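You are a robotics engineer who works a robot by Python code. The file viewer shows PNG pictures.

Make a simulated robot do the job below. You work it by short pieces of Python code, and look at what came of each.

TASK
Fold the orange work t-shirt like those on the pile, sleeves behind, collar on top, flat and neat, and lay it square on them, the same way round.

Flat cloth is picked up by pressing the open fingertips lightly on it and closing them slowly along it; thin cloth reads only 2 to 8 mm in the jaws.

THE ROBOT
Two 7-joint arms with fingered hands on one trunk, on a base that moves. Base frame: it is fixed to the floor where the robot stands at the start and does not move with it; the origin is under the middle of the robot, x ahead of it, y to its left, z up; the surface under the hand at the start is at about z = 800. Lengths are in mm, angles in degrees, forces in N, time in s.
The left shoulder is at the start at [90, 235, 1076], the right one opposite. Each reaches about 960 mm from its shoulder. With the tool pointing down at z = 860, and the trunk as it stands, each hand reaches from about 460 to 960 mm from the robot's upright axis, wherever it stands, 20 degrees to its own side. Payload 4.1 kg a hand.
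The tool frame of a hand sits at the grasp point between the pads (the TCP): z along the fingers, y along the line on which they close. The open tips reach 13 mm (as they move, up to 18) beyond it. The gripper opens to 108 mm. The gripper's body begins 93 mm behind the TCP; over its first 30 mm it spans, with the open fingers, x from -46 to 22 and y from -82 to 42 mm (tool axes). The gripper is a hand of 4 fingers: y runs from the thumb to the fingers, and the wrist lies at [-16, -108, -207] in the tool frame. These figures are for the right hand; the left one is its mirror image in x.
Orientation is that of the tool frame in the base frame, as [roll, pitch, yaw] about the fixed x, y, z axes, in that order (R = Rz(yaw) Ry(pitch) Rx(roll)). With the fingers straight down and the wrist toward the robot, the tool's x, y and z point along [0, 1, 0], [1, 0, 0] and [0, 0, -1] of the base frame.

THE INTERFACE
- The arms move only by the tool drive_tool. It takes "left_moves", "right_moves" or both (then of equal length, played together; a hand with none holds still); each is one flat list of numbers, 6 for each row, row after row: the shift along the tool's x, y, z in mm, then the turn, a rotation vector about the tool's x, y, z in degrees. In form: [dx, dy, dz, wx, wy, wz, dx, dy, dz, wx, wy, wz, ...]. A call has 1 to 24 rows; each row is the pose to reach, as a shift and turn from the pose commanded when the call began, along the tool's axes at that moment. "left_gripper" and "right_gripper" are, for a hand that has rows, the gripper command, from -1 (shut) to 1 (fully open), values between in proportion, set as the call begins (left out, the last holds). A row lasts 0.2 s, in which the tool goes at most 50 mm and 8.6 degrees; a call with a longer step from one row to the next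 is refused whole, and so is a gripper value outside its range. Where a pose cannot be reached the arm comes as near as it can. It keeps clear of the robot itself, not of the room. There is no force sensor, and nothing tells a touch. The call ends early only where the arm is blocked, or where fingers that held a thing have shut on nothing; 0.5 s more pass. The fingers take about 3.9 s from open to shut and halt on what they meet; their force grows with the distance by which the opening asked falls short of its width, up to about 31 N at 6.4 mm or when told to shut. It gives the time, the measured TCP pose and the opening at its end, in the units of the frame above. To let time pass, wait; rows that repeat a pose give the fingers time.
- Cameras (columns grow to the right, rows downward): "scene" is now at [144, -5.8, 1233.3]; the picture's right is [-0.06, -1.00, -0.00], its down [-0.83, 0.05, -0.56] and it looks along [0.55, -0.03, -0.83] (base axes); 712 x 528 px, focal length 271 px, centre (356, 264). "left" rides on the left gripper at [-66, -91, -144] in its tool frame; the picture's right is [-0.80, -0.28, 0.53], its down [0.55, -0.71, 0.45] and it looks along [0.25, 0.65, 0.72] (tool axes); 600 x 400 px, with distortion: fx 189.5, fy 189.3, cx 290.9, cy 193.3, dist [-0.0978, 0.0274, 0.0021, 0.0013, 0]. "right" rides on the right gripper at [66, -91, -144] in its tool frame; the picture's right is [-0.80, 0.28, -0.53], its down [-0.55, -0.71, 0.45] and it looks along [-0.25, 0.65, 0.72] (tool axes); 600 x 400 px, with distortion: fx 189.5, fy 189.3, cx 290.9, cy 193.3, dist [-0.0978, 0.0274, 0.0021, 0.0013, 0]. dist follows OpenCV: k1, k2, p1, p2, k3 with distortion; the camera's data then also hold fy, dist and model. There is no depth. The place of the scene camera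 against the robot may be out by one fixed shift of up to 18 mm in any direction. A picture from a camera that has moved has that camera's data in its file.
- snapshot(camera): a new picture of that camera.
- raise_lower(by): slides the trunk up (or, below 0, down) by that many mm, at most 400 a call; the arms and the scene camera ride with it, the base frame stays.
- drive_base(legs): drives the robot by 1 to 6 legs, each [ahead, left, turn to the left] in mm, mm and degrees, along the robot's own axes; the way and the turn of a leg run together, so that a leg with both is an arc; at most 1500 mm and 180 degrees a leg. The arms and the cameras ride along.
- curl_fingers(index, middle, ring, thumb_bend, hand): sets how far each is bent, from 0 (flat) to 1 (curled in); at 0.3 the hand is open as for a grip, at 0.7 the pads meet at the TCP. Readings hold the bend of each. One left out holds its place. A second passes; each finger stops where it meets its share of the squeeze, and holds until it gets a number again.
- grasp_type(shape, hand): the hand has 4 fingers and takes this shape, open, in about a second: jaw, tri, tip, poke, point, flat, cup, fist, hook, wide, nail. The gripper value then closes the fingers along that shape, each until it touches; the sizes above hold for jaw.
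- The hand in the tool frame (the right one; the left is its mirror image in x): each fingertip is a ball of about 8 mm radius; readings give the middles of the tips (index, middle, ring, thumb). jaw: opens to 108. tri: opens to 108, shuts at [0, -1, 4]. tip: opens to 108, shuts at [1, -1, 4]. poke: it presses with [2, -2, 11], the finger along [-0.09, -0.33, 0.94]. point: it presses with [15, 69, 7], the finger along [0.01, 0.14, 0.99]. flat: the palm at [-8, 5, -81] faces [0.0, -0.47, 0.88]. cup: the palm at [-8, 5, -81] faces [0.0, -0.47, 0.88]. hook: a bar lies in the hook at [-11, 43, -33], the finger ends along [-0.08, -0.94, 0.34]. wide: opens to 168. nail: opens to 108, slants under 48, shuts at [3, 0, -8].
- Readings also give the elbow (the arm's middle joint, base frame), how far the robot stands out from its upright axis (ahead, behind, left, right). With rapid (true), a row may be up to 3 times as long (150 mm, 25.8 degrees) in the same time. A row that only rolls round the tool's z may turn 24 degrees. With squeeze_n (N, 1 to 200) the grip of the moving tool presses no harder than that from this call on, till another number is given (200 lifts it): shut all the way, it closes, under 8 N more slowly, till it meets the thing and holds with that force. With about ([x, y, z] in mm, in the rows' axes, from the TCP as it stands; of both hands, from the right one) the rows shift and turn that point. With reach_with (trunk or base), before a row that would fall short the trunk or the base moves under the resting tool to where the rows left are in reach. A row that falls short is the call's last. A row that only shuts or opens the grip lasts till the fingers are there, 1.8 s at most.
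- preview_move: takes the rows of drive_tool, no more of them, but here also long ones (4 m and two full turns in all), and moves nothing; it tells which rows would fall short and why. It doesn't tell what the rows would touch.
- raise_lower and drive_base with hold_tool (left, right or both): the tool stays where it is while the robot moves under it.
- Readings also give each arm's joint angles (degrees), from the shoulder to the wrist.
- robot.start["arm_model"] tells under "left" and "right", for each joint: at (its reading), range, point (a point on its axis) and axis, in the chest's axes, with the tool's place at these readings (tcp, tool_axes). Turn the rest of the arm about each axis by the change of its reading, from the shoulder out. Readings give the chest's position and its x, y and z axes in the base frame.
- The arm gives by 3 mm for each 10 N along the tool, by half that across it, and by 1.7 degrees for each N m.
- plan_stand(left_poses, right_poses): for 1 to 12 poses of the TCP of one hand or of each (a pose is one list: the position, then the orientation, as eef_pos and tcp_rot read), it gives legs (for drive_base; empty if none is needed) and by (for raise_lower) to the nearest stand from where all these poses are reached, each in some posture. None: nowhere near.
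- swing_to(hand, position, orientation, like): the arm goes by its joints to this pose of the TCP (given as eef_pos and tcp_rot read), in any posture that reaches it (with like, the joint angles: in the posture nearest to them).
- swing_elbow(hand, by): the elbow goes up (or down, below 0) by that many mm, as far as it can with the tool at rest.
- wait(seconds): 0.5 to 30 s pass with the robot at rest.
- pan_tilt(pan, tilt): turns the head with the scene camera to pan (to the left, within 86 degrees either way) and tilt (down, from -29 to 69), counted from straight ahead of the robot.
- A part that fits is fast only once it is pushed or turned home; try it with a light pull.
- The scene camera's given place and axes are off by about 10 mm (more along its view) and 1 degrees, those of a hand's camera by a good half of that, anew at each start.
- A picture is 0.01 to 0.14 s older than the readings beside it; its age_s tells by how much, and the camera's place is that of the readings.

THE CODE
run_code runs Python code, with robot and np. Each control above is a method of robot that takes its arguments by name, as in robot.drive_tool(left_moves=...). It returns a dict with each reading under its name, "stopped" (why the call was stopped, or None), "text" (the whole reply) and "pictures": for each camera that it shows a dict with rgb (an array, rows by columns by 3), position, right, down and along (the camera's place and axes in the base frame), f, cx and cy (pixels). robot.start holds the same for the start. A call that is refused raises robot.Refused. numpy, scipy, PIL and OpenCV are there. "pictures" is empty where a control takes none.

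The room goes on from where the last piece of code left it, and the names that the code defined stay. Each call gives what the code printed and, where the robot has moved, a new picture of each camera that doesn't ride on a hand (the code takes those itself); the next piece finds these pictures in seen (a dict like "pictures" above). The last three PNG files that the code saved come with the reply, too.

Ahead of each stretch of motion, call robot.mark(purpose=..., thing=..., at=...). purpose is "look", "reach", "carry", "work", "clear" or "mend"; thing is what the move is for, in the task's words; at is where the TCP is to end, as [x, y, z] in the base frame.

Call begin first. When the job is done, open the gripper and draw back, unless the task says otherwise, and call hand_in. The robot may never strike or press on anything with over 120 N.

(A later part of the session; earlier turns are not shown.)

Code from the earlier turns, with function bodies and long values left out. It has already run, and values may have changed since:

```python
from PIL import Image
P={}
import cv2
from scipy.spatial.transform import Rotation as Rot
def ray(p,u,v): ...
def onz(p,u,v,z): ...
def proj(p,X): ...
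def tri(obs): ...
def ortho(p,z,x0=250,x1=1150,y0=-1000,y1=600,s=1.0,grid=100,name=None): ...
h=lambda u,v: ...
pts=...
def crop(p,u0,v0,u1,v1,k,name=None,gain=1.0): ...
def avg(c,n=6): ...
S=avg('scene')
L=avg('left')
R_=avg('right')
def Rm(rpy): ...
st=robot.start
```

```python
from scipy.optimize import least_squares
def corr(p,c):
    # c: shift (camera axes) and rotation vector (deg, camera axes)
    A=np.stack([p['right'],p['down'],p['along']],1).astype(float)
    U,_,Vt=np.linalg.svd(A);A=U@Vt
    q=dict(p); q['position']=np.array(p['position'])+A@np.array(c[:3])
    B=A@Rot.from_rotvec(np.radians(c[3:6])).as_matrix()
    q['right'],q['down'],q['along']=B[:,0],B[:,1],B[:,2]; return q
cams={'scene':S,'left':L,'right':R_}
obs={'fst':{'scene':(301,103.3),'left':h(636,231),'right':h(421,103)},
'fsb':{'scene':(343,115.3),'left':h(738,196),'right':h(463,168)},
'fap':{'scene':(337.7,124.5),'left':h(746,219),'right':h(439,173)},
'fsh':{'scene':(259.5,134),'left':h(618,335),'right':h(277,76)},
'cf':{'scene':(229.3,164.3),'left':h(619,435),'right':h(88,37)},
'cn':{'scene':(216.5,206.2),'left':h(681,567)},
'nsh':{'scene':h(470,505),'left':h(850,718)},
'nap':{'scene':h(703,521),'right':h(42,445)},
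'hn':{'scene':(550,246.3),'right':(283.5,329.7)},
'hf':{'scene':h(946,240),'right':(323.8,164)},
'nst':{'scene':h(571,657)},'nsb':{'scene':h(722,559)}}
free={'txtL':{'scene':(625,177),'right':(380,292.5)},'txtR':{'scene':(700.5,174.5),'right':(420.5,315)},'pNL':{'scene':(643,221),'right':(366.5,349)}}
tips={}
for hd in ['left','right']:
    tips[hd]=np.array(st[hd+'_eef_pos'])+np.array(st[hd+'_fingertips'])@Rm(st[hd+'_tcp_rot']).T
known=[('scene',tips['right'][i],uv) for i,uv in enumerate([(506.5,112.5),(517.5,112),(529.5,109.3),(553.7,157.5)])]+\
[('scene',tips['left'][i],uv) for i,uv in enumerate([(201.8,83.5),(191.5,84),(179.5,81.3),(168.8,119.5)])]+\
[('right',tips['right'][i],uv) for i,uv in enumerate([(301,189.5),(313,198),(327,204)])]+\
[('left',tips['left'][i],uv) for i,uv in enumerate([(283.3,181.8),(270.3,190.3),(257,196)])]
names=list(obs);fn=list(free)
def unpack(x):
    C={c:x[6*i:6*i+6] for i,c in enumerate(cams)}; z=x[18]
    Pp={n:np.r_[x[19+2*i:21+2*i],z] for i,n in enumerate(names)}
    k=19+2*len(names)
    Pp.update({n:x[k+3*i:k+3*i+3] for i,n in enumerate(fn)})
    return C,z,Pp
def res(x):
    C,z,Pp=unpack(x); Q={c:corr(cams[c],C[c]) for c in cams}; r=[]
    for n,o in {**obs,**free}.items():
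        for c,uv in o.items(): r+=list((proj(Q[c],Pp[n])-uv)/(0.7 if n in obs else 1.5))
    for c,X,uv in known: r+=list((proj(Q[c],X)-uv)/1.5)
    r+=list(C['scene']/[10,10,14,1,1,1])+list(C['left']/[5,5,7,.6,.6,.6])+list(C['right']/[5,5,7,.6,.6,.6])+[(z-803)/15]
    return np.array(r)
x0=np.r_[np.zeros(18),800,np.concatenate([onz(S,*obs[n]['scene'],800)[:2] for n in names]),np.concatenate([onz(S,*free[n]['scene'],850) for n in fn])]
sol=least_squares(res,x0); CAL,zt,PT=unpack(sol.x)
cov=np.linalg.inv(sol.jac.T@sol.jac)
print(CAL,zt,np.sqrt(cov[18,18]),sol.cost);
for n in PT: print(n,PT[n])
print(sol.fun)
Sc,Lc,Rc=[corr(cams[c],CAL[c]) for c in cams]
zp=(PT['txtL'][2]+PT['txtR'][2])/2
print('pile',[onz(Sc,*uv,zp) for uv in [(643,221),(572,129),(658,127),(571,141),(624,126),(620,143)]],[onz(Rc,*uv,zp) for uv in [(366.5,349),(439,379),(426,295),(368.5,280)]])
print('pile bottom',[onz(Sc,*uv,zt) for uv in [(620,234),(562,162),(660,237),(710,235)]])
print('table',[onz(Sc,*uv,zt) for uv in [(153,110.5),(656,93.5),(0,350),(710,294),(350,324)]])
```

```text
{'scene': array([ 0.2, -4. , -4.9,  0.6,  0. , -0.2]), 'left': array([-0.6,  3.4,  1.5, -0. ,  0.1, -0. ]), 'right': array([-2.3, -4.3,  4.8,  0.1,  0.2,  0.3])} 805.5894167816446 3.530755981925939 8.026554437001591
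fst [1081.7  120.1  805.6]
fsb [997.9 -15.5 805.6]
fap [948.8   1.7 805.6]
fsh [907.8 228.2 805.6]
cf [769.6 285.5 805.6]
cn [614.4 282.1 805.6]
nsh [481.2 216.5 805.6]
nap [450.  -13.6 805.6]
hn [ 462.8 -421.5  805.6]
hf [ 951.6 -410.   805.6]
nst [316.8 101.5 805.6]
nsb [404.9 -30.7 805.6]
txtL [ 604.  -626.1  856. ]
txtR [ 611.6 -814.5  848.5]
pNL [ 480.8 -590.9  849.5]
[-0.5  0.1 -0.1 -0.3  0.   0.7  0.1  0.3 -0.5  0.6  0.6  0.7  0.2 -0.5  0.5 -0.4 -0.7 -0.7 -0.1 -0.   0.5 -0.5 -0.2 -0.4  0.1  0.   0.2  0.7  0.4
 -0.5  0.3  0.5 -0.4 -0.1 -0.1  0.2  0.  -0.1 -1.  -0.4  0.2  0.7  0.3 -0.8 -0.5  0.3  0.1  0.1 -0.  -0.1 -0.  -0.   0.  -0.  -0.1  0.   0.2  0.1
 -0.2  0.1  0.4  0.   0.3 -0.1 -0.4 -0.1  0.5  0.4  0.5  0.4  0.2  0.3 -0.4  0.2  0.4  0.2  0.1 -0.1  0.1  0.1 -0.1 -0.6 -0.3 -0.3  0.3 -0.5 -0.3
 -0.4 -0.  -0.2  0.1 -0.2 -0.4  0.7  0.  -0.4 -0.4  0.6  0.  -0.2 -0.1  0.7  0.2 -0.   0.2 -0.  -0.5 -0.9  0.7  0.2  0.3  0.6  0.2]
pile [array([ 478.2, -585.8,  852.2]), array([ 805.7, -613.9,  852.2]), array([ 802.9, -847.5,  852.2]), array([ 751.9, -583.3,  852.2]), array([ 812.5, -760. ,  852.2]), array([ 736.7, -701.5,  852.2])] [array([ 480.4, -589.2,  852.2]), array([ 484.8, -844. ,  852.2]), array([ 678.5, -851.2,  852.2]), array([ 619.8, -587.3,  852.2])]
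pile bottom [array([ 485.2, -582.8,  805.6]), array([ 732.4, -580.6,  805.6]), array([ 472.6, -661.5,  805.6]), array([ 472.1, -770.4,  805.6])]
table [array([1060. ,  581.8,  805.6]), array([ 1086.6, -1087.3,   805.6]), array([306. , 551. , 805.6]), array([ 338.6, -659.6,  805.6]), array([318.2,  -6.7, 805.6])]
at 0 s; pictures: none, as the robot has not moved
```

```python
def Rdown(yaw=0,tilt=0,roll=0):
    # yaw: heading of tool y (thumb->fingers); tilt>0: fingers point toward +tool y side; roll about tool y
    B=np.array([[0,1,0],[1,0,0],[0,0,-1.]]).T
    return Rot.from_euler('z',yaw,degrees=True).as_matrix()@Rot.from_euler('y',-tilt,degrees=True).as_matrix()@Rot.from_euler('x',roll,degrees=True).as_matrix()@B
def pose6(p,R): return [float(v) for v in p]+[float(v) for v in Rot.from_matrix(R).as_euler('xyz',degrees=True)]
print(Rdown(0,30))
def ps(l=None,r=None):
    kw={}
    if l: kw['left_poses']=[pose6(*a) for a in l]
    if r: kw['right_poses']=[pose6(*a) for a in r]
    o=robot.plan_stand(**kw); print(o['text'])
ps([([1028,100,815],Rdown()),([826,100,1000],Rdown(0,20)),([620,100,825],Rdown(0,40))],[([915,-385,815],Rdown()),([836,-385,900],Rdown(0,20)),([760,-385,825],Rdown(0,40))])
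ps([([365,90,815],Rdown()),([566,90,1000],Rdown(0,-15)),([770,90,825],Rdown(0,-30))],[([495,-395,815],Rdown()),([576,-385,900],Rdown(0,-15)),([660,-385,825],Rdown(0,-30))])
AM=st['arm_model']
def fk(hd,q):
    m=AM[hd]; R=np.eye(3); t=np.zeros(3); pts=[]
    for i in range(7):
        a=np.array(m['axis'][i]);a=a/np.linalg.norm(a);p=np.array(m['point'][i])
        pts.append(R@p+t)
        Ri=Rot.from_rotvec(a*np.radians(q[i]-m['at'][i])).as_matrix()
        t=t+R@(p-Ri@p);R=R@Ri
    return R@np.array(m['tcp'])+t,R@np.array(m['tool_axes']).T,np.array(pts)
def ik(hd,p,R,base=(0,0,0),cz=1062.8,q0=None,n=1):
    Rb=Rot.from_euler('z',base[2],degrees=True).as_matrix()
    pc=Rb.T@(np.array(p,float)-[base[0],base[1],cz])-[3,0,0];Rc_=Rb.T@R
    rg=np.array(AM[hd]['range']);mid=rg.mean(1);hw=(rg[:,1]-rg[:,0])/2
    q0=np.array(AM[hd]['at'] if q0 is None else q0,float)
    def f(q):
        a,b,_=fk(hd,q)
        return np.r_[a-pc,np.degrees(Rot.from_matrix(b@Rc_.T).as_rotvec())*3,0.5*((q-mid)/hw)**3,0.002*(q-q0)]
    best=None
    for k in range(n):
        s=least_squares(f,np.clip(q0,rg[:,0]+1.1,rg[:,1]-1.1) if k==0 else mid+hw*np.random.uniform(-.8,.8,7),bounds=(rg[:,0]+1,rg[:,1]-1))
        if best is None or s.cost<best.cost: best=s
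    pts=fk(hd,best.x)[2]
    return best.x,np.linalg.norm(best.fun[:6]),Rb@(pts[3]+[3,0,0])+[base[0],base[1],cz]
for b in [(110,-120,0),(140,-120,0),(100,-100,-12)]:
    print(b)
    for hd,p,R in [('left',[1028,100,815],Rdown()),('left',[1028,100,815],Rdown(-30)),('left',[620,100,825],Rdown(0,40)),('right',[915,-385,815],Rdown()),('right',[760,-385,825],Rdown(0,40))]:
        print(hd,*ik(hd,p,R,b))
```

```text
[[ 0.   0.9  0.5]
 [ 1.   0.   0. ]
 [ 0.   0.5 -0.9]]
legs: [[300.0, 0.0, 0.0]]
by: 100.0
legs: [[150.0, -75.0, 0.0]]
by: 200.0
(110, -120, 0)
left [ 78.7  25.1 -65.7  33.5  64.1 -52.7  28.6] 0.002190672075980108 [ 578.8  155.6 1029.3]
left [ 81.7  23.7 -61.6  21.   90.6 -50.6 -22.1] 11.516607916806802 [ 582.2  140.9 1048.5]
left [  4.7  44.1 -42.1 141.9 -31.5 -70.6  65.1] 0.002182160198348288 [234.1 370.  777. ]
right [  78.6   53.1  -79.1   62.2 -103.3   49.4 -147.6] 0.0014035247527226314 [ 523.  -562.  1084.1]
right [  10.7   22.4    7.7  121.4 -163.    55.9 -171. ] 3.335911000326544 [ 285.9 -504.8  723.7]
(140, -120, 0)
left [ 72.5  33.1 -61.2  54.2  54.5 -58.9  39.3] 0.00031085618354310046 [ 592.9  218.9 1008.6]
left [ 74.   29.8 -49.4  40.5  74.2 -57.8 -11. ] 0.0012127443073413275 [ 599.9  197.1 1016.6]
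left [  1.9  47.5 -46.6 143.  -39.9 -69.9  71.4] 9.375928663528141 [244.  386.2 788.9]
right [  78.5   57.2  -79.8   71.  -106.4   50.2 -141.4] 0.0009979152322714582 [ 538.1 -583.2 1092.7]
right [   7.1   21.8    8.6  126.5 -163.    57.4 -171. ] 2.407331835696196 [ 291.  -503.2  716.6]
(100, -100, -12)
left [ 67.   45.8 -58.2  57.5  54.8 -59.2  41.1] 0.0002462016832314455 [ 595.9  228.2 1008.9]
left [ 67.6  42.8 -45.7  45.5  73.6 -58.3  -8.2] 0.00077527883157116 [ 601.5  210.4 1010.4]
left [ -8.   49.  -35.4 143.  -41.6 -70.6  74.4] 11.0263977924753 [252.1 395.9 798.3]
right [  82.1   31.6  -75.8   39.7  -97.7   49.  -164.6] 0.0031890345446930553 [ 492.  -499.4 1060. ]
right [  22.    20.    -4.7  110.5 -163.    51.7 -171. ] 2.226097729746976 [ 271.4 -499.9  742.9]
at 0 s; pictures: scene
```

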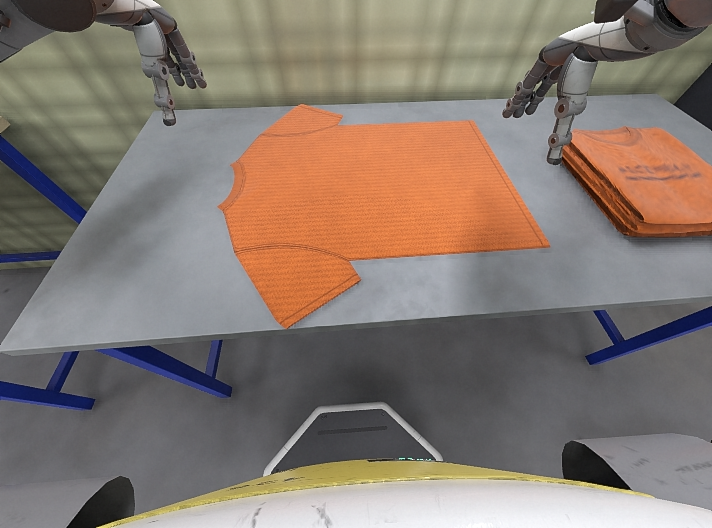

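```python
for b,cz in [((0,0,0),1063+120),((0,0,0),1063+180),((0,0,0),1063+240),((-40,-60,0),1063+150)]:
    print(b,cz)
    for hd,path in [('left',[([500,170,930],Rdown()),([370,100,818],Rdown()),([420,100,940],Rdown(0,-5)),([566,100,990],Rdown(0,-10)),([770,100,830],Rdown(0,-20))]),('right',[([500,-390,818],Rdown()),([576,-390,890],Rdown(0,-10)),([660,-390,830],Rdown(0,-20))])]:
        q=None
        for p,R in path:
            q,e,el=ik(hd,p,R,b,cz,q); print(' ',hd,p,q,round(e,1),el)
crop(S,220,220,380,340,8,'c1.png',1.1);
```

```text
(0, 0, 0) 1183
  left [500, 170, 930] [  30.    36.3  -38.1  143.    21.8 -113.6   63. ] 0.0 [286.4 431.5 926.1]
  left [370, 100, 818] [  -9.4   -0.9  -44.8  140.   -30.  -101.4   25.1] 0.0 [ 30.4 211.1 802.3]
  left [420, 100, 940] [   7.2  -22.   -31.4  140.1  -39.7 -114.     2.1] 27.7 [135.8  79.  840.6]
  left [566, 100, 990] [  36.7  -22.    -4.1  115.9  -30.  -114.     1. ] 34.5 [284.5  69.8 908.1]
  left [770, 100, 830] [ 61.1  18.1 -45.   60.3  42.8 -83.3  42.1] 0.0 [ 434.8  269.7 1032.6]
  right [500, -390, 818] [  29.9   87.2  -50.7  116.8 -132.7   44.7 -123.5] 0.0 [ 173.7 -610.4 1173.2]
  right [576, -390, 890] [  60.8   84.2  -72.6  100.  -103.8   50.9 -143.3] 0.0 [ 247.  -584.3 1221. ]
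  right [660, -390, 830] [  64.4   66.3  -78.2   70.2  -91.7   55.6 -161.2] 0.0 [ 338.6 -525.7 1168.6]
(0, 0, 0) 1243
  left [500, 170, 930] [ 47.9  59.  -74.2 141.1  22.5 -88.2  92.5] 0.0 [ 318.1  518.4 1130.7]
  left [370, 100, 818] [ -8.7  12.5 -50.1 134.  -25.3 -92.7  41.8] 0.0 [ 29.4 298.3 865.9]
  left [420, 100, 940] [   4.4  -21.4  -27.2  135.7  -33.9 -114.     3.1] 0.0 [122.2  85.3 895.5]
  left [566, 100, 990] [  32.9  -22.    -3.   112.7  -27.1 -114.     1.8] 9.6 [268.7  74.4 954.8]
  left [770, 100, 830] [ 57.2  11.8 -38.6  51.4  34.  -78.2  36.3] 0.0 [ 420.1  237.7 1061.5]
  right [500, -390, 818] [  24.    80.6  -49.2  112.2 -139.9   43.2 -123.4] 0.0 [ 175.2 -604.8 1183.7]
  right [576, -390, 890] [  58.4   80.5  -76.9   97.2 -108.7   45.2 -140.3] 0.0 [ 261.  -578.6 1257.2]
  right [660, -390, 830] [  60.5   62.2  -79.6   65.5  -92.5   50.4 -162.5] 0.0 [ 345.7 -514.4 1196.1]
(0, 0, 0) 1303
  left [500, 170, 930] [ 34.9  52.7 -68.5 134.4  13.2 -86.6  84.7] 0.0 [ 279.6  505.8 1115.5]
  left [370, 100, 818] [ -6.3  21.5 -55.8 126.3 -23.7 -84.2  55.7] 0.0 [ 43.3 355.6 938.2]
  left [420, 100, 940] [   1.5   -2.1  -36.7  134.   -20.5 -108.9   25.5] 0.0 [105.8 206.  922.6]
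  left [566, 100, 990] [  26.7   -6.5  -16.9  112.9   -9.2 -114.    20.8] 0.0 [262.6 171.3 975.3]
  left [770, 100, 830] [ 58.4  10.4 -48.4  41.   40.6 -66.9  36.9] 0.0 [ 420.5  224.3 1122.5]
  right [500, -390, 818] [  19.1   73.7  -47.9  106.  -145.7   40.7 -125.1] 0.0 [ 172.1 -593.6 1193.9]
  right [576, -390, 890] [  56.2   76.   -81.1   93.  -113.4   39.7 -137.2] 0.0 [ 276.7 -569.4 1290.2]
  right [660, -390, 830] [  56.5   57.2  -80.1   58.7  -92.4   45.7 -165.4] 0.0 [ 351.8 -498.1 1219. ]
(-40, -60, 0) 1213
  left [500, 170, 930] [ 46.9  68.2 -65.4 137.8  31.2 -78.9  84. ] 0.0 [ 246.3  494.7 1140.4]
  left [370, 100, 818] [ -2.4  20.3 -41.1 138.9 -12.  -96.6  41.7] 0.0 [ 37.5 293.  846.6]
  left [420, 100, 940] [  13.9  -22.   -11.1  136.3  -30.4 -114.    -7.1] 12.6 [135.8  25.5 877.2]
  left [566, 100, 990] [  45.7  -22.    15.9  107.   -29.8 -114.   -10.7] 5.6 [282.7   8.8 970.2]
  left [770, 100, 830] [ 63.9  10.2 -25.8  35.2  29.9 -75.2  22.4] 0.0 [ 401.2  160.3 1074. ]
  right [500, -390, 818] [  39.6   75.7  -58.8  113.1 -139.1   51.9 -117.9] 0.0 [ 197.7 -643.7 1157.2]
  right [576, -390, 890] [  67.9   73.5  -80.5   94.9 -108.4   51.  -135.1] 0.0 [ 271.8 -607.8 1235.6]
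  right [660, -390, 830] [  67.2   55.6  -81.5   61.2  -92.4   54.4 -158.9] 0.0 [ 345.4 -534.3 1176.6]
at 0 s; pictures: c1.png
```

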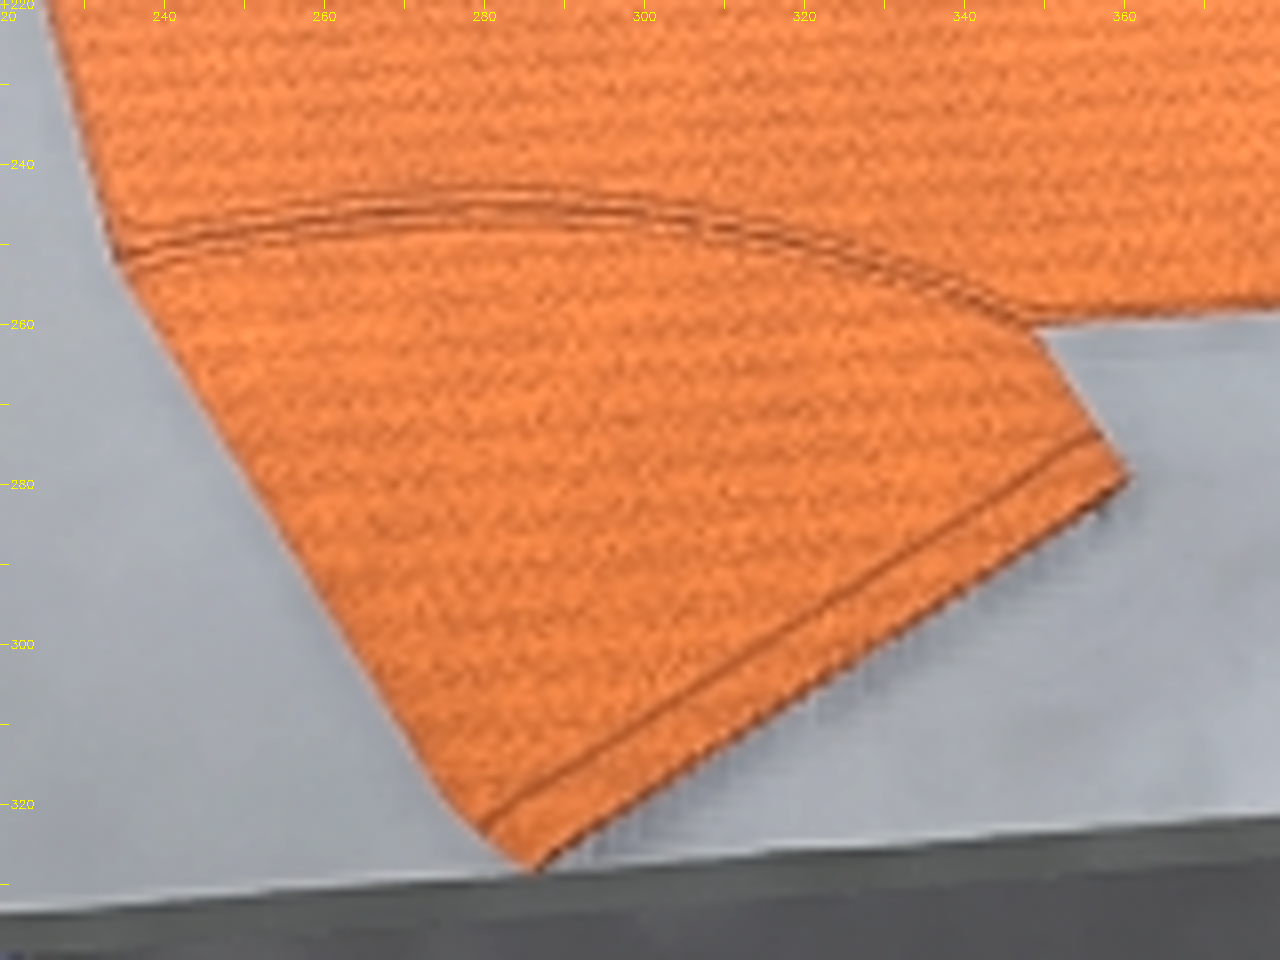

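```python
from scipy.spatial.transform import Slerp
from scipy.interpolate import CubicSpline, PchipInterpolator
CMD={};LAST=st
def sync(r,hands=('left','right')):
    for hd in hands: CMD[hd]=(np.array(r[hd+'_eef_pos'],float),Rm(r[hd+'_tcp_rot']))
sync(st)
def rows_of(hd,poses):
    p0,R0=CMD[hd];out=[]
    for p,R in poses: out+=list(R0.T@(np.array(p,float)-p0))+list(np.degrees(Rot.from_matrix(R0.T@R).as_rotvec()))
    return [round(float(v),3) for v in out]
def path(hd,way,n,ease=0.6):
    W=[CMD[hd]]+[(np.array(p,float),R) for p,R in way]
    Pn=np.array([w[0] for w in W]);Rs=Rot.from_matrix([w[1] for w in W])
    d=[max(np.linalg.norm(Pn[i+1]-Pn[i]),np.degrees((Rs[i].inv()*Rs[i+1]).magnitude())*4,1e-3) for i in range(len(W)-1)]
    s=np.r_[0,np.cumsum(d)];s/=s[-1]
    t=np.arange(1,n+1)/n;t=np.clip((1-ease)*t+ease*(3*t*t-2*t**3),0,1)
    return list(zip(PchipInterpolator(s,Pn)(t),Slerp(s,Rs)(t).as_matrix()))
def show(r):
    print('t',r['t'],'stopped',r['stopped'],'base',r['robot x, y, heading'],'chest',r['chest position'])
    for hd in ['left','right']:
        p=np.array(r[hd+'_eef_pos']);R=Rm(r[hd+'_tcp_rot']);T=p+np.array(r[hd+'_fingertips'])@R.T
        print(hd,p,'err',p-CMD[hd][0],np.degrees(Rot.from_matrix(R@CMD[hd][1].T).as_rotvec()),'open',r[hd+'_opening'],'bend',r[hd+'_bend'],'q',r[hd+'_joint angles'],'elbow',r[hd+'_elbow'])
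        print('    tips tool',r[hd+'_fingertips'],'base',T.round(1).tolist())
def go(left=None,right=None,lg=None,rg=None,quiet=False,**kw):
    global LAST
    if left: kw['left_moves']=rows_of('left',left)
    if right: kw['right_moves']=rows_of('right',right)
    if lg is not None: kw['left_gripper']=lg
    if rg is not None: kw['right_gripper']=rg
    r=robot.drive_tool(**kw);LAST=r
    if left: CMD['left']=(np.array(left[-1][0],float),left[-1][1])
    if right: CMD['right']=(np.array(right[-1][0],float),right[-1][1])
    if r['stopped']: print(r['text'])
    if not quiet: show(r)
    return r
def prev(left=None,right=None):
    kw={}
    if left: kw['left_moves']=rows_of('left',left)
    if right: kw['right_moves']=rows_of('right',right)
    t=robot.preview_move(**kw)['text'];print(t);return t
def cam(c,n=3): return corr(avg(c,n),CAL[c])
def big(p,name,k=2,gain=1.0):
    Image.fromarray(np.clip(cv2.resize(p['rgb'],None,fx=k,fy=k,interpolation=cv2.INTER_CUBIC)*float(gain),0,255).astype(np.uint8)).save(name)
robot.mark(purpose='reach',thing='orange t-shirt, near sleeve and near hem corner',at=[376,86,860])
r=robot.raise_lower(by=200,hold_tool='both');show(r);sync(r)
lp=path('left',[([376,86,860],Rdown(-10))],12);rp=path('right',[([512,-389,860],Rdown(0))],12)
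prev(lp,rp)
```

```text
t 3.3 stopped None base [1.0, 1.5, -0.1] chest [4.5, -0.4, 1261.4]
left [ 629.   242.5 1027.8] err [ 0.1 -0.1 -0.6] [0. 0. 0.] open 107.5 bend [0.3, 0.3, 0.3, 0.3] q [47.0, 60.4, -48.1, 124.9, 41.9, -83.1, 67.4] elbow [316.0, 526.0, 1163.0]
    tips tool [[-9.0, 61.1, 4.6], [9.9, 62.2, 4.8], [28.4, 62.1, 0.6], [7.5, -61.1, 1.5]] base [[690.1, 233.4, 1023.2], [691.2, 252.3, 1023.0], [691.1, 270.8, 1027.2], [567.9, 250.1, 1026.3]]
right [ 513.1 -281.8 1021.6] err [ 0.3  0.1 -0.8] [ 0.1  0.  -0.1] open 107.9 bend [0.3, 0.3, 0.3, 0.3] q [36.0, 74.2, -28.6, 127.6, -124.5, 79.5, -124.5] elbow [235.0, -585.0, 1203.0]
    tips tool [[8.4, 60.8, 4.1], [-10.5, 62.2, 4.5], [-27.5, 62.5, 0.7], [-7.4, -61.1, 2.8]] base [[573.9, -273.4, 1017.3], [575.3, -292.3, 1016.9], [575.6, -309.3, 1020.6], [452.0, -289.2, 1019.0]]
every row is in reach
left fingertips at the last pose, as now bent (base frame): [[434.0, 67.0, 857.0], [438.0, 85.0, 857.0], [441.0, 103.0, 861.0], [316.0, 104.0, 859.0]]
right fingertips at the last pose, as now bent (base frame): [[572.0, -380.0, 858.0], [573.0, -399.0, 858.0], [573.0, -417.0, 862.0], [450.0, -396.0, 860.0]]
at 3 s; pictures: scene
```

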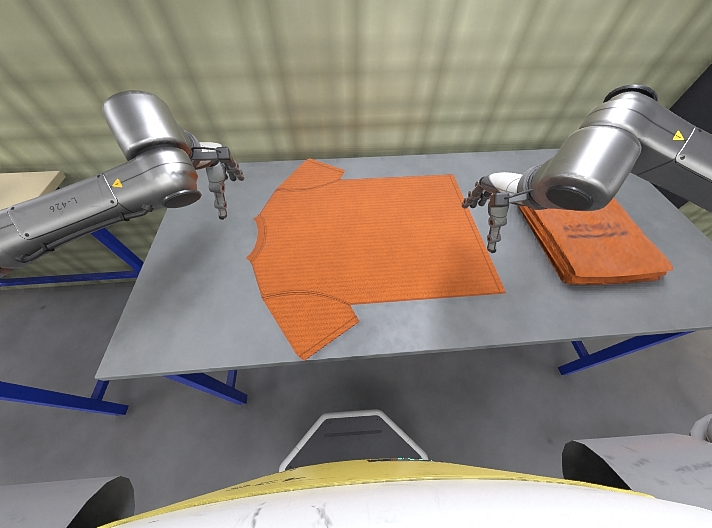

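```python
S1=cam('scene')
r=go(lp,rp,lg=0.1,rg=0.1)
S2=cam('scene');L2=cam('left');R2=cam('right')
big(L2,'l.png',2,1.2);big(R2,'r.png',2,1.2);ortho(S1,805,name='o_s.png');
```

```text
t 6.9 stopped None base [1.0, 1.5, -0.1] chest [3.2, -1.3, 1263.0]
left [375.7  86.1 860.8] err [-0.3  0.1  0.8] [0.  0.1 0.1] open 59.2 bend [0.48, 0.48, 0.48, 0.48] q [25.4, 39.6, -80.5, 141.8, -6.4, -97.9, 80.4] elbow [241.0, 448.0, 987.0]
    tips tool [[-9.8, 37.2, 3.6], [9.4, 36.9, 3.6], [27.4, 37.9, 0.9], [4.1, -38.3, 3.1]] base [[410.7, 70.1, 857.1], [413.7, 89.0, 857.1], [417.7, 106.6, 859.8], [338.7, 96.7, 857.8]]
right [ 510.8 -389.4  861.6] err [-1.2 -0.4  1.6] [0.1 0.2 0. ] open 58.8 bend [0.48, 0.48, 0.48, 0.48] q [15.8, 77.7, -34.0, 112.5, -134.5, 48.9, -133.3] elbow [157.0, -605.0, 1179.0]
    tips tool [[9.2, 37.5, 4.2], [-10.0, 36.7, 4.6], [-27.3, 37.9, 0.5], [-3.7, -38.7, 3.1]] base [[548.3, -380.2, 857.3], [547.5, -399.4, 856.9], [548.7, -416.7, 860.9], [472.1, -393.1, 858.6]]
at 7 s; pictures: scene, l.png, r.png, o_s.png
```

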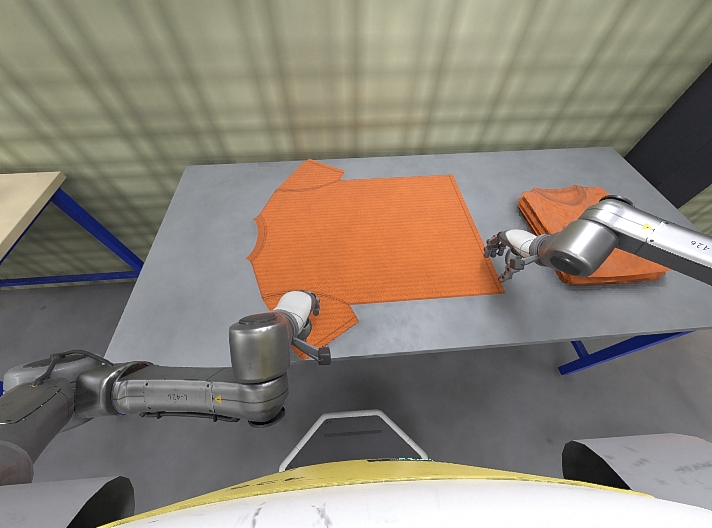

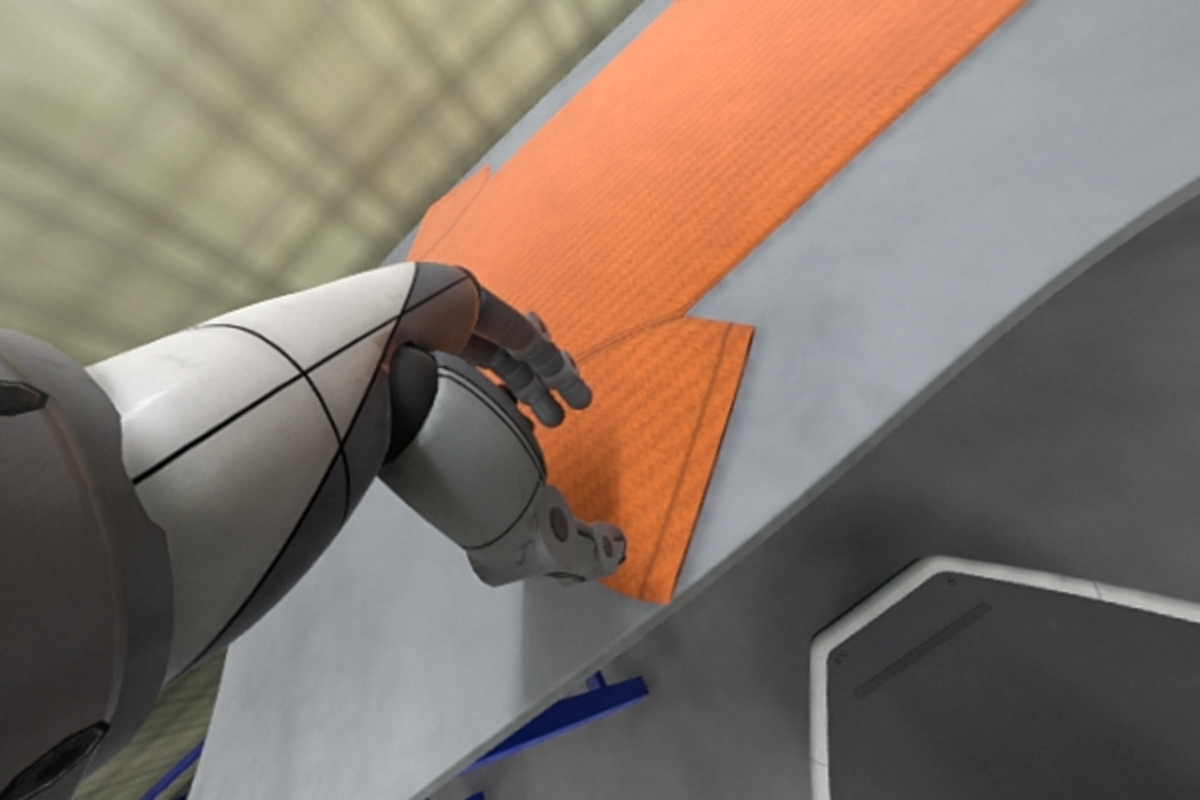

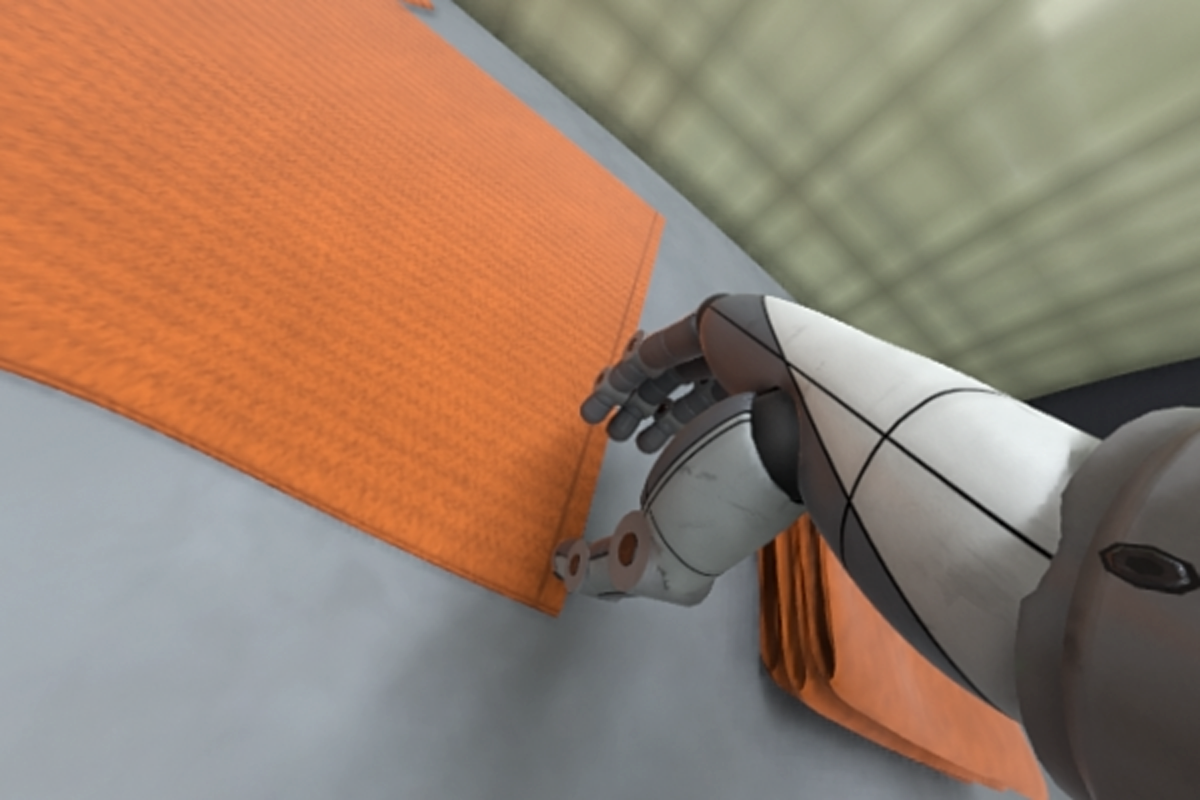

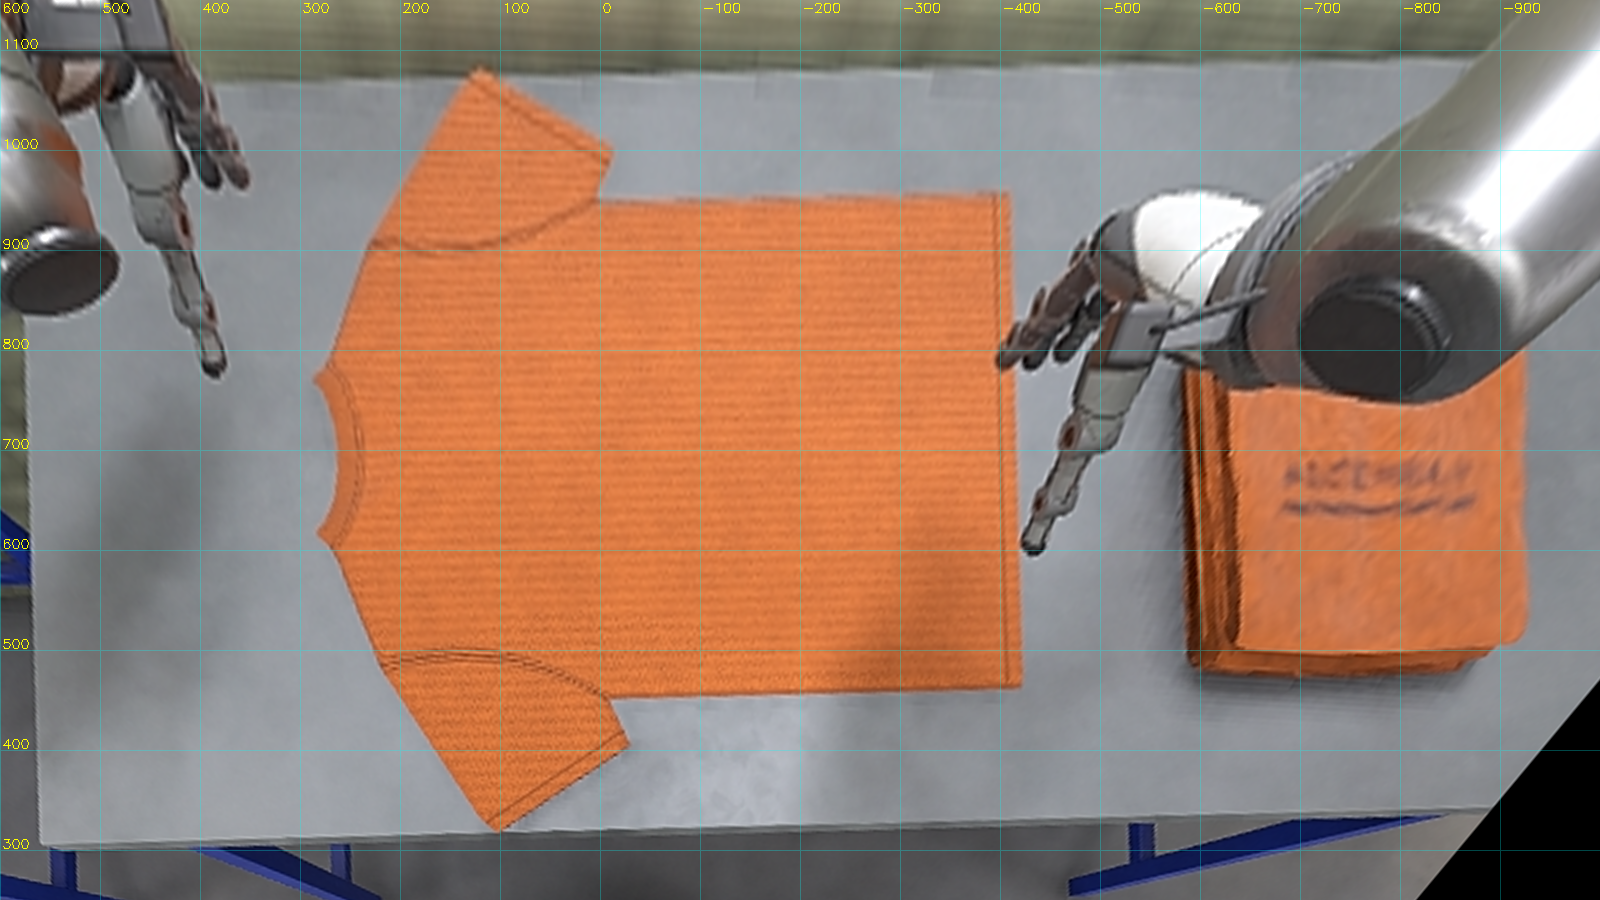

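```python
print('hn',tri([(R2,*h(557,617)),(Rc,283.5,329.7),(Sc,550,246.3)]),[onz(R2,*h(557,617),z) for z in (800,805,810)])
print('nst',tri([(L2,*h(669,604)),(Sc,285.7,328.6)]),[onz(L2,*h(669,604),z) for z in (800,805,810)])
print('nsb',tri([(L2,*h(755,326)),(Sc,361,279)]),[onz(L2,*h(755,326),z) for z in (800,805,810)])
print('nap',tri([(L2,*h(686,315)),(Sc,*h(703,521)),(Rc,*h(42,445))]))
crop(L2,270,140,400,320,6,'c1.png',1.4);crop(R2,160,220,320,330,8,'c2.png',1.4);ortho(S2,852,400,900,-950,-500,2,name='o_s.png');
```

```text
hn (array([ 463. , -424.1,  802.6]), [1.5, 0.6, 1.0]) [array([ 462.3, -426.4,  800. ]), array([ 461.4, -423.9,  805. ]), array([ 460.5, -421.3,  810. ])]
nst (array([311.3,  97.9, 818.3]), [0.3, 0.3]) [array([315.1, 103.9, 800. ]), array([314.1, 102.4, 805. ]), array([313.1, 100.8, 810. ])]
nsb (array([405.6, -31.4, 803.5]), [0.9, 0.9]) [array([406.9, -32.7, 800. ]), array([403.7, -30.9, 805. ]), array([400.4, -29.1, 810. ])]
nap (array([450.4, -12.6, 802.5]), [1.9, 2.5, 1.1])
at 7 s; pictures: c1.png, c2.png, o_s.png
```

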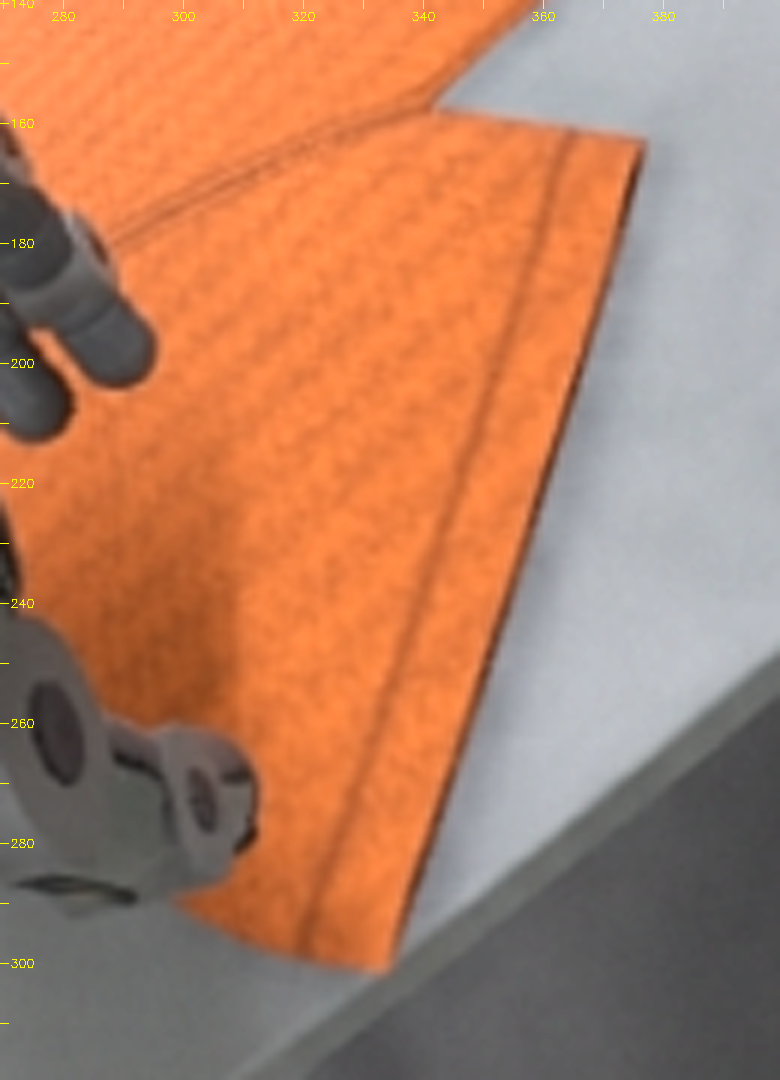

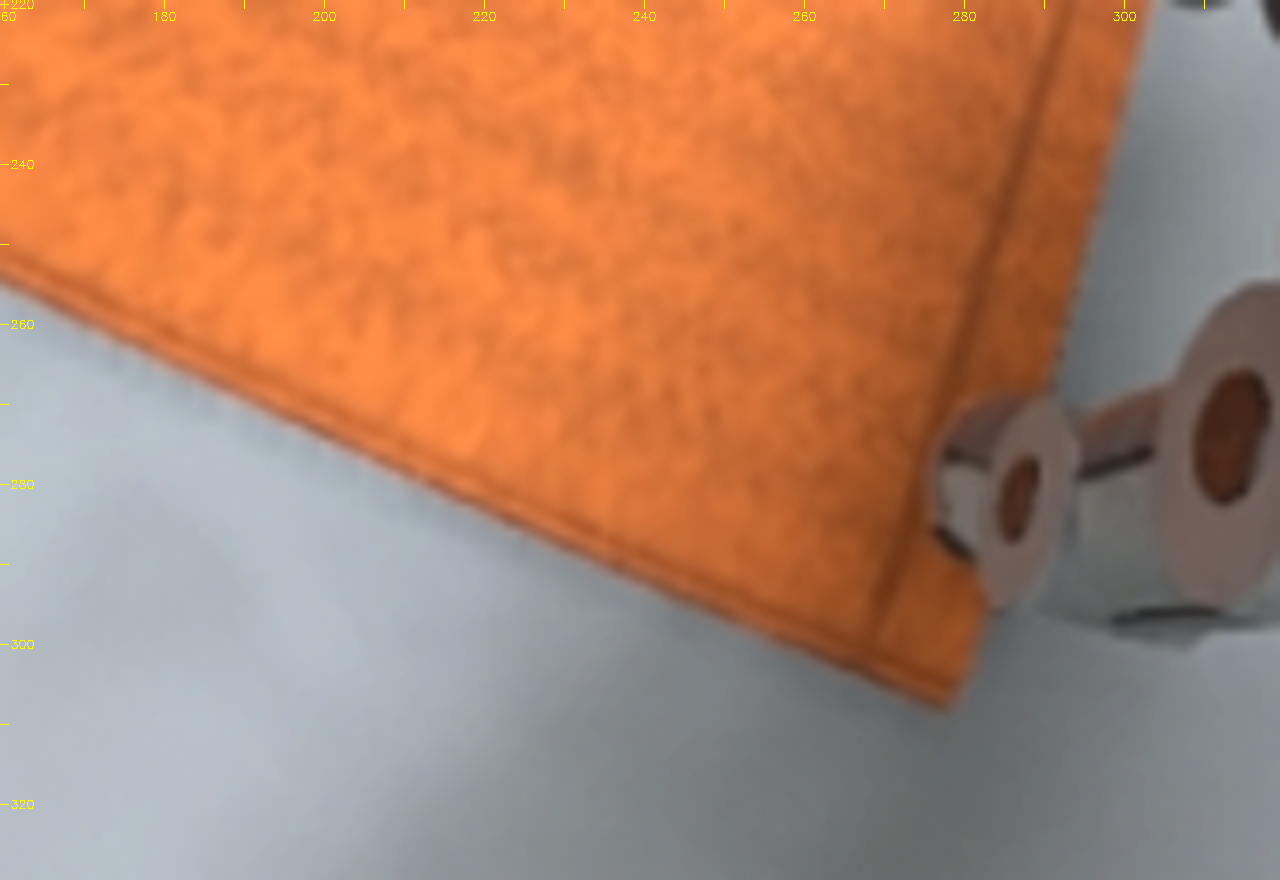

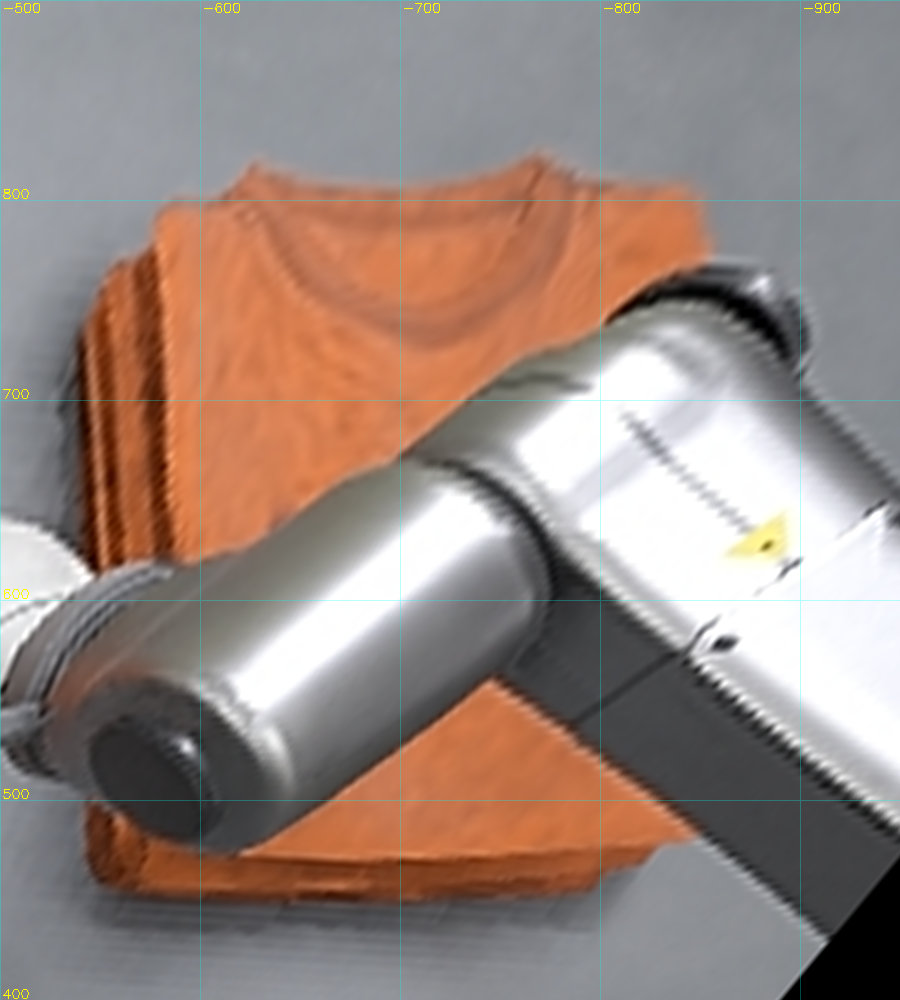

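```python
robot.mark(purpose='reach',thing='orange t-shirt, near sleeve and near hem corner',at=[375,87,813])
r=go(path('left',[([375,87,813],Rdown(-10))],6,1),path('right',[([512,-391,813],Rdown(0))],6,1))
```

```text
t 8.6 stopped None base [1.0, 1.5, -0.1] chest [2.9, -1.3, 1262.9]
left [374.2  87.2 814.9] err [-0.8  0.2  1.9] [-0.  -0.1  0.1] open 59.2 bend [0.48, 0.48, 0.48, 0.48] q [22.6, 40.3, -82.6, 135.1, -10.5, -90.4, 81.7] elbow [222.0, 454.0, 981.0]
    tips tool [[-8.4, 37.5, 3.8], [9.4, 36.9, 3.6], [27.4, 37.9, 0.9], [4.1, -38.3, 3.1]] base [[409.7, 72.5, 811.2], [412.2, 90.1, 811.4], [416.2, 107.7, 814.1], [337.2, 97.8, 811.7]]
right [ 511.3 -391.   815.1] err [-0.7  0.   2.1] [0.1 0.2 0. ] open 58.8 bend [0.48, 0.48, 0.48, 0.48] q [14.4, 73.4, -36.3, 108.1, -139.1, 45.8, -133.8] elbow [157.0, -597.0, 1149.0]
    tips tool [[9.2, 37.5, 4.2], [-10.0, 36.7, 4.6], [-27.3, 37.9, 0.5], [-3.7, -38.7, 3.1]] base [[548.8, -381.8, 810.8], [548.0, -401.0, 810.4], [549.2, -418.3, 814.4], [472.6, -394.7, 812.1]]
at 9 s; pictures: scene
```

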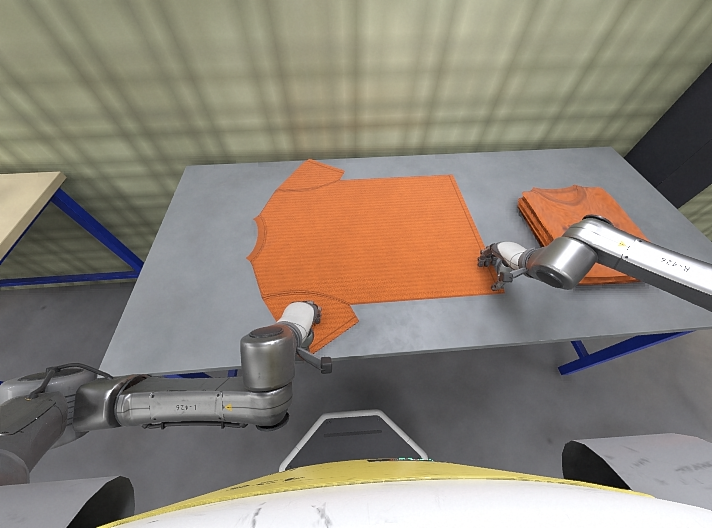

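```python
robot.mark(purpose='work',thing='orange t-shirt, pinch near sleeve and near hem corner',at=[401,82,811])
def pinch_rows(hd,z,shift,n=11,hold=2):
    p,R=CMD[hd];out=[]
    for i in range(1,n+hold+1):
        q=p+R[:,1]*shift*min(i/n,1);q[2]=z;out.append((q,R))
    return out
r=go(pinch_rows('left',811,26,10,3),pinch_rows('right',811,26,10,3),lg=-1,rg=-1)
L3=cam('left');R3=cam('right')
crop(L3,200,130,400,320,5,'c1.png',1.4);crop(R3,180,150,380,330,5,'c2.png',1.4);
```

```text
t 11.7 stopped None base [1.0, 1.5, -0.1] chest [2.7, -1.1, 1263.4]
left [400.1  83.1 815.4] err [-0.5  0.6  4.4] [-0.1  0.   0.1] open 0.0 bend [0.69, 0.7, 0.71, 0.7] q [25.3, 40.0, -80.8, 132.8, -6.7, -88.6, 81.6] elbow [240.0, 450.0, 988.0]
    tips tool [[-9.1, 5.4, 5.3], [8.7, 4.9, 4.8], [26.6, 0.3, -0.2], [-1.2, -9.3, 4.6]] base [[403.9, 73.2, 810.1], [406.4, 90.8, 810.6], [405.0, 109.3, 815.6], [390.7, 83.5, 810.8]]
right [ 537.5 -390.4  814.6] err [-0.5  0.6  3.6] [0.1 0.1 0.1] open 0.0 bend [0.7, 0.71, 0.72, 0.7] q [17.2, 70.7, -36.5, 103.7, -137.0, 46.2, -137.6] elbow [173.0, -589.0, 1138.0]
    tips tool [[8.6, 3.3, 4.3], [-9.1, 4.5, 4.9], [-27.5, 0.2, -0.4], [-0.3, -13.1, 3.7]] base [[540.8, -381.8, 810.3], [542.0, -399.5, 809.7], [537.7, -417.9, 815.0], [524.4, -390.7, 810.9]]
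at 13 s; pictures: scene, c1.png, c2.png
```

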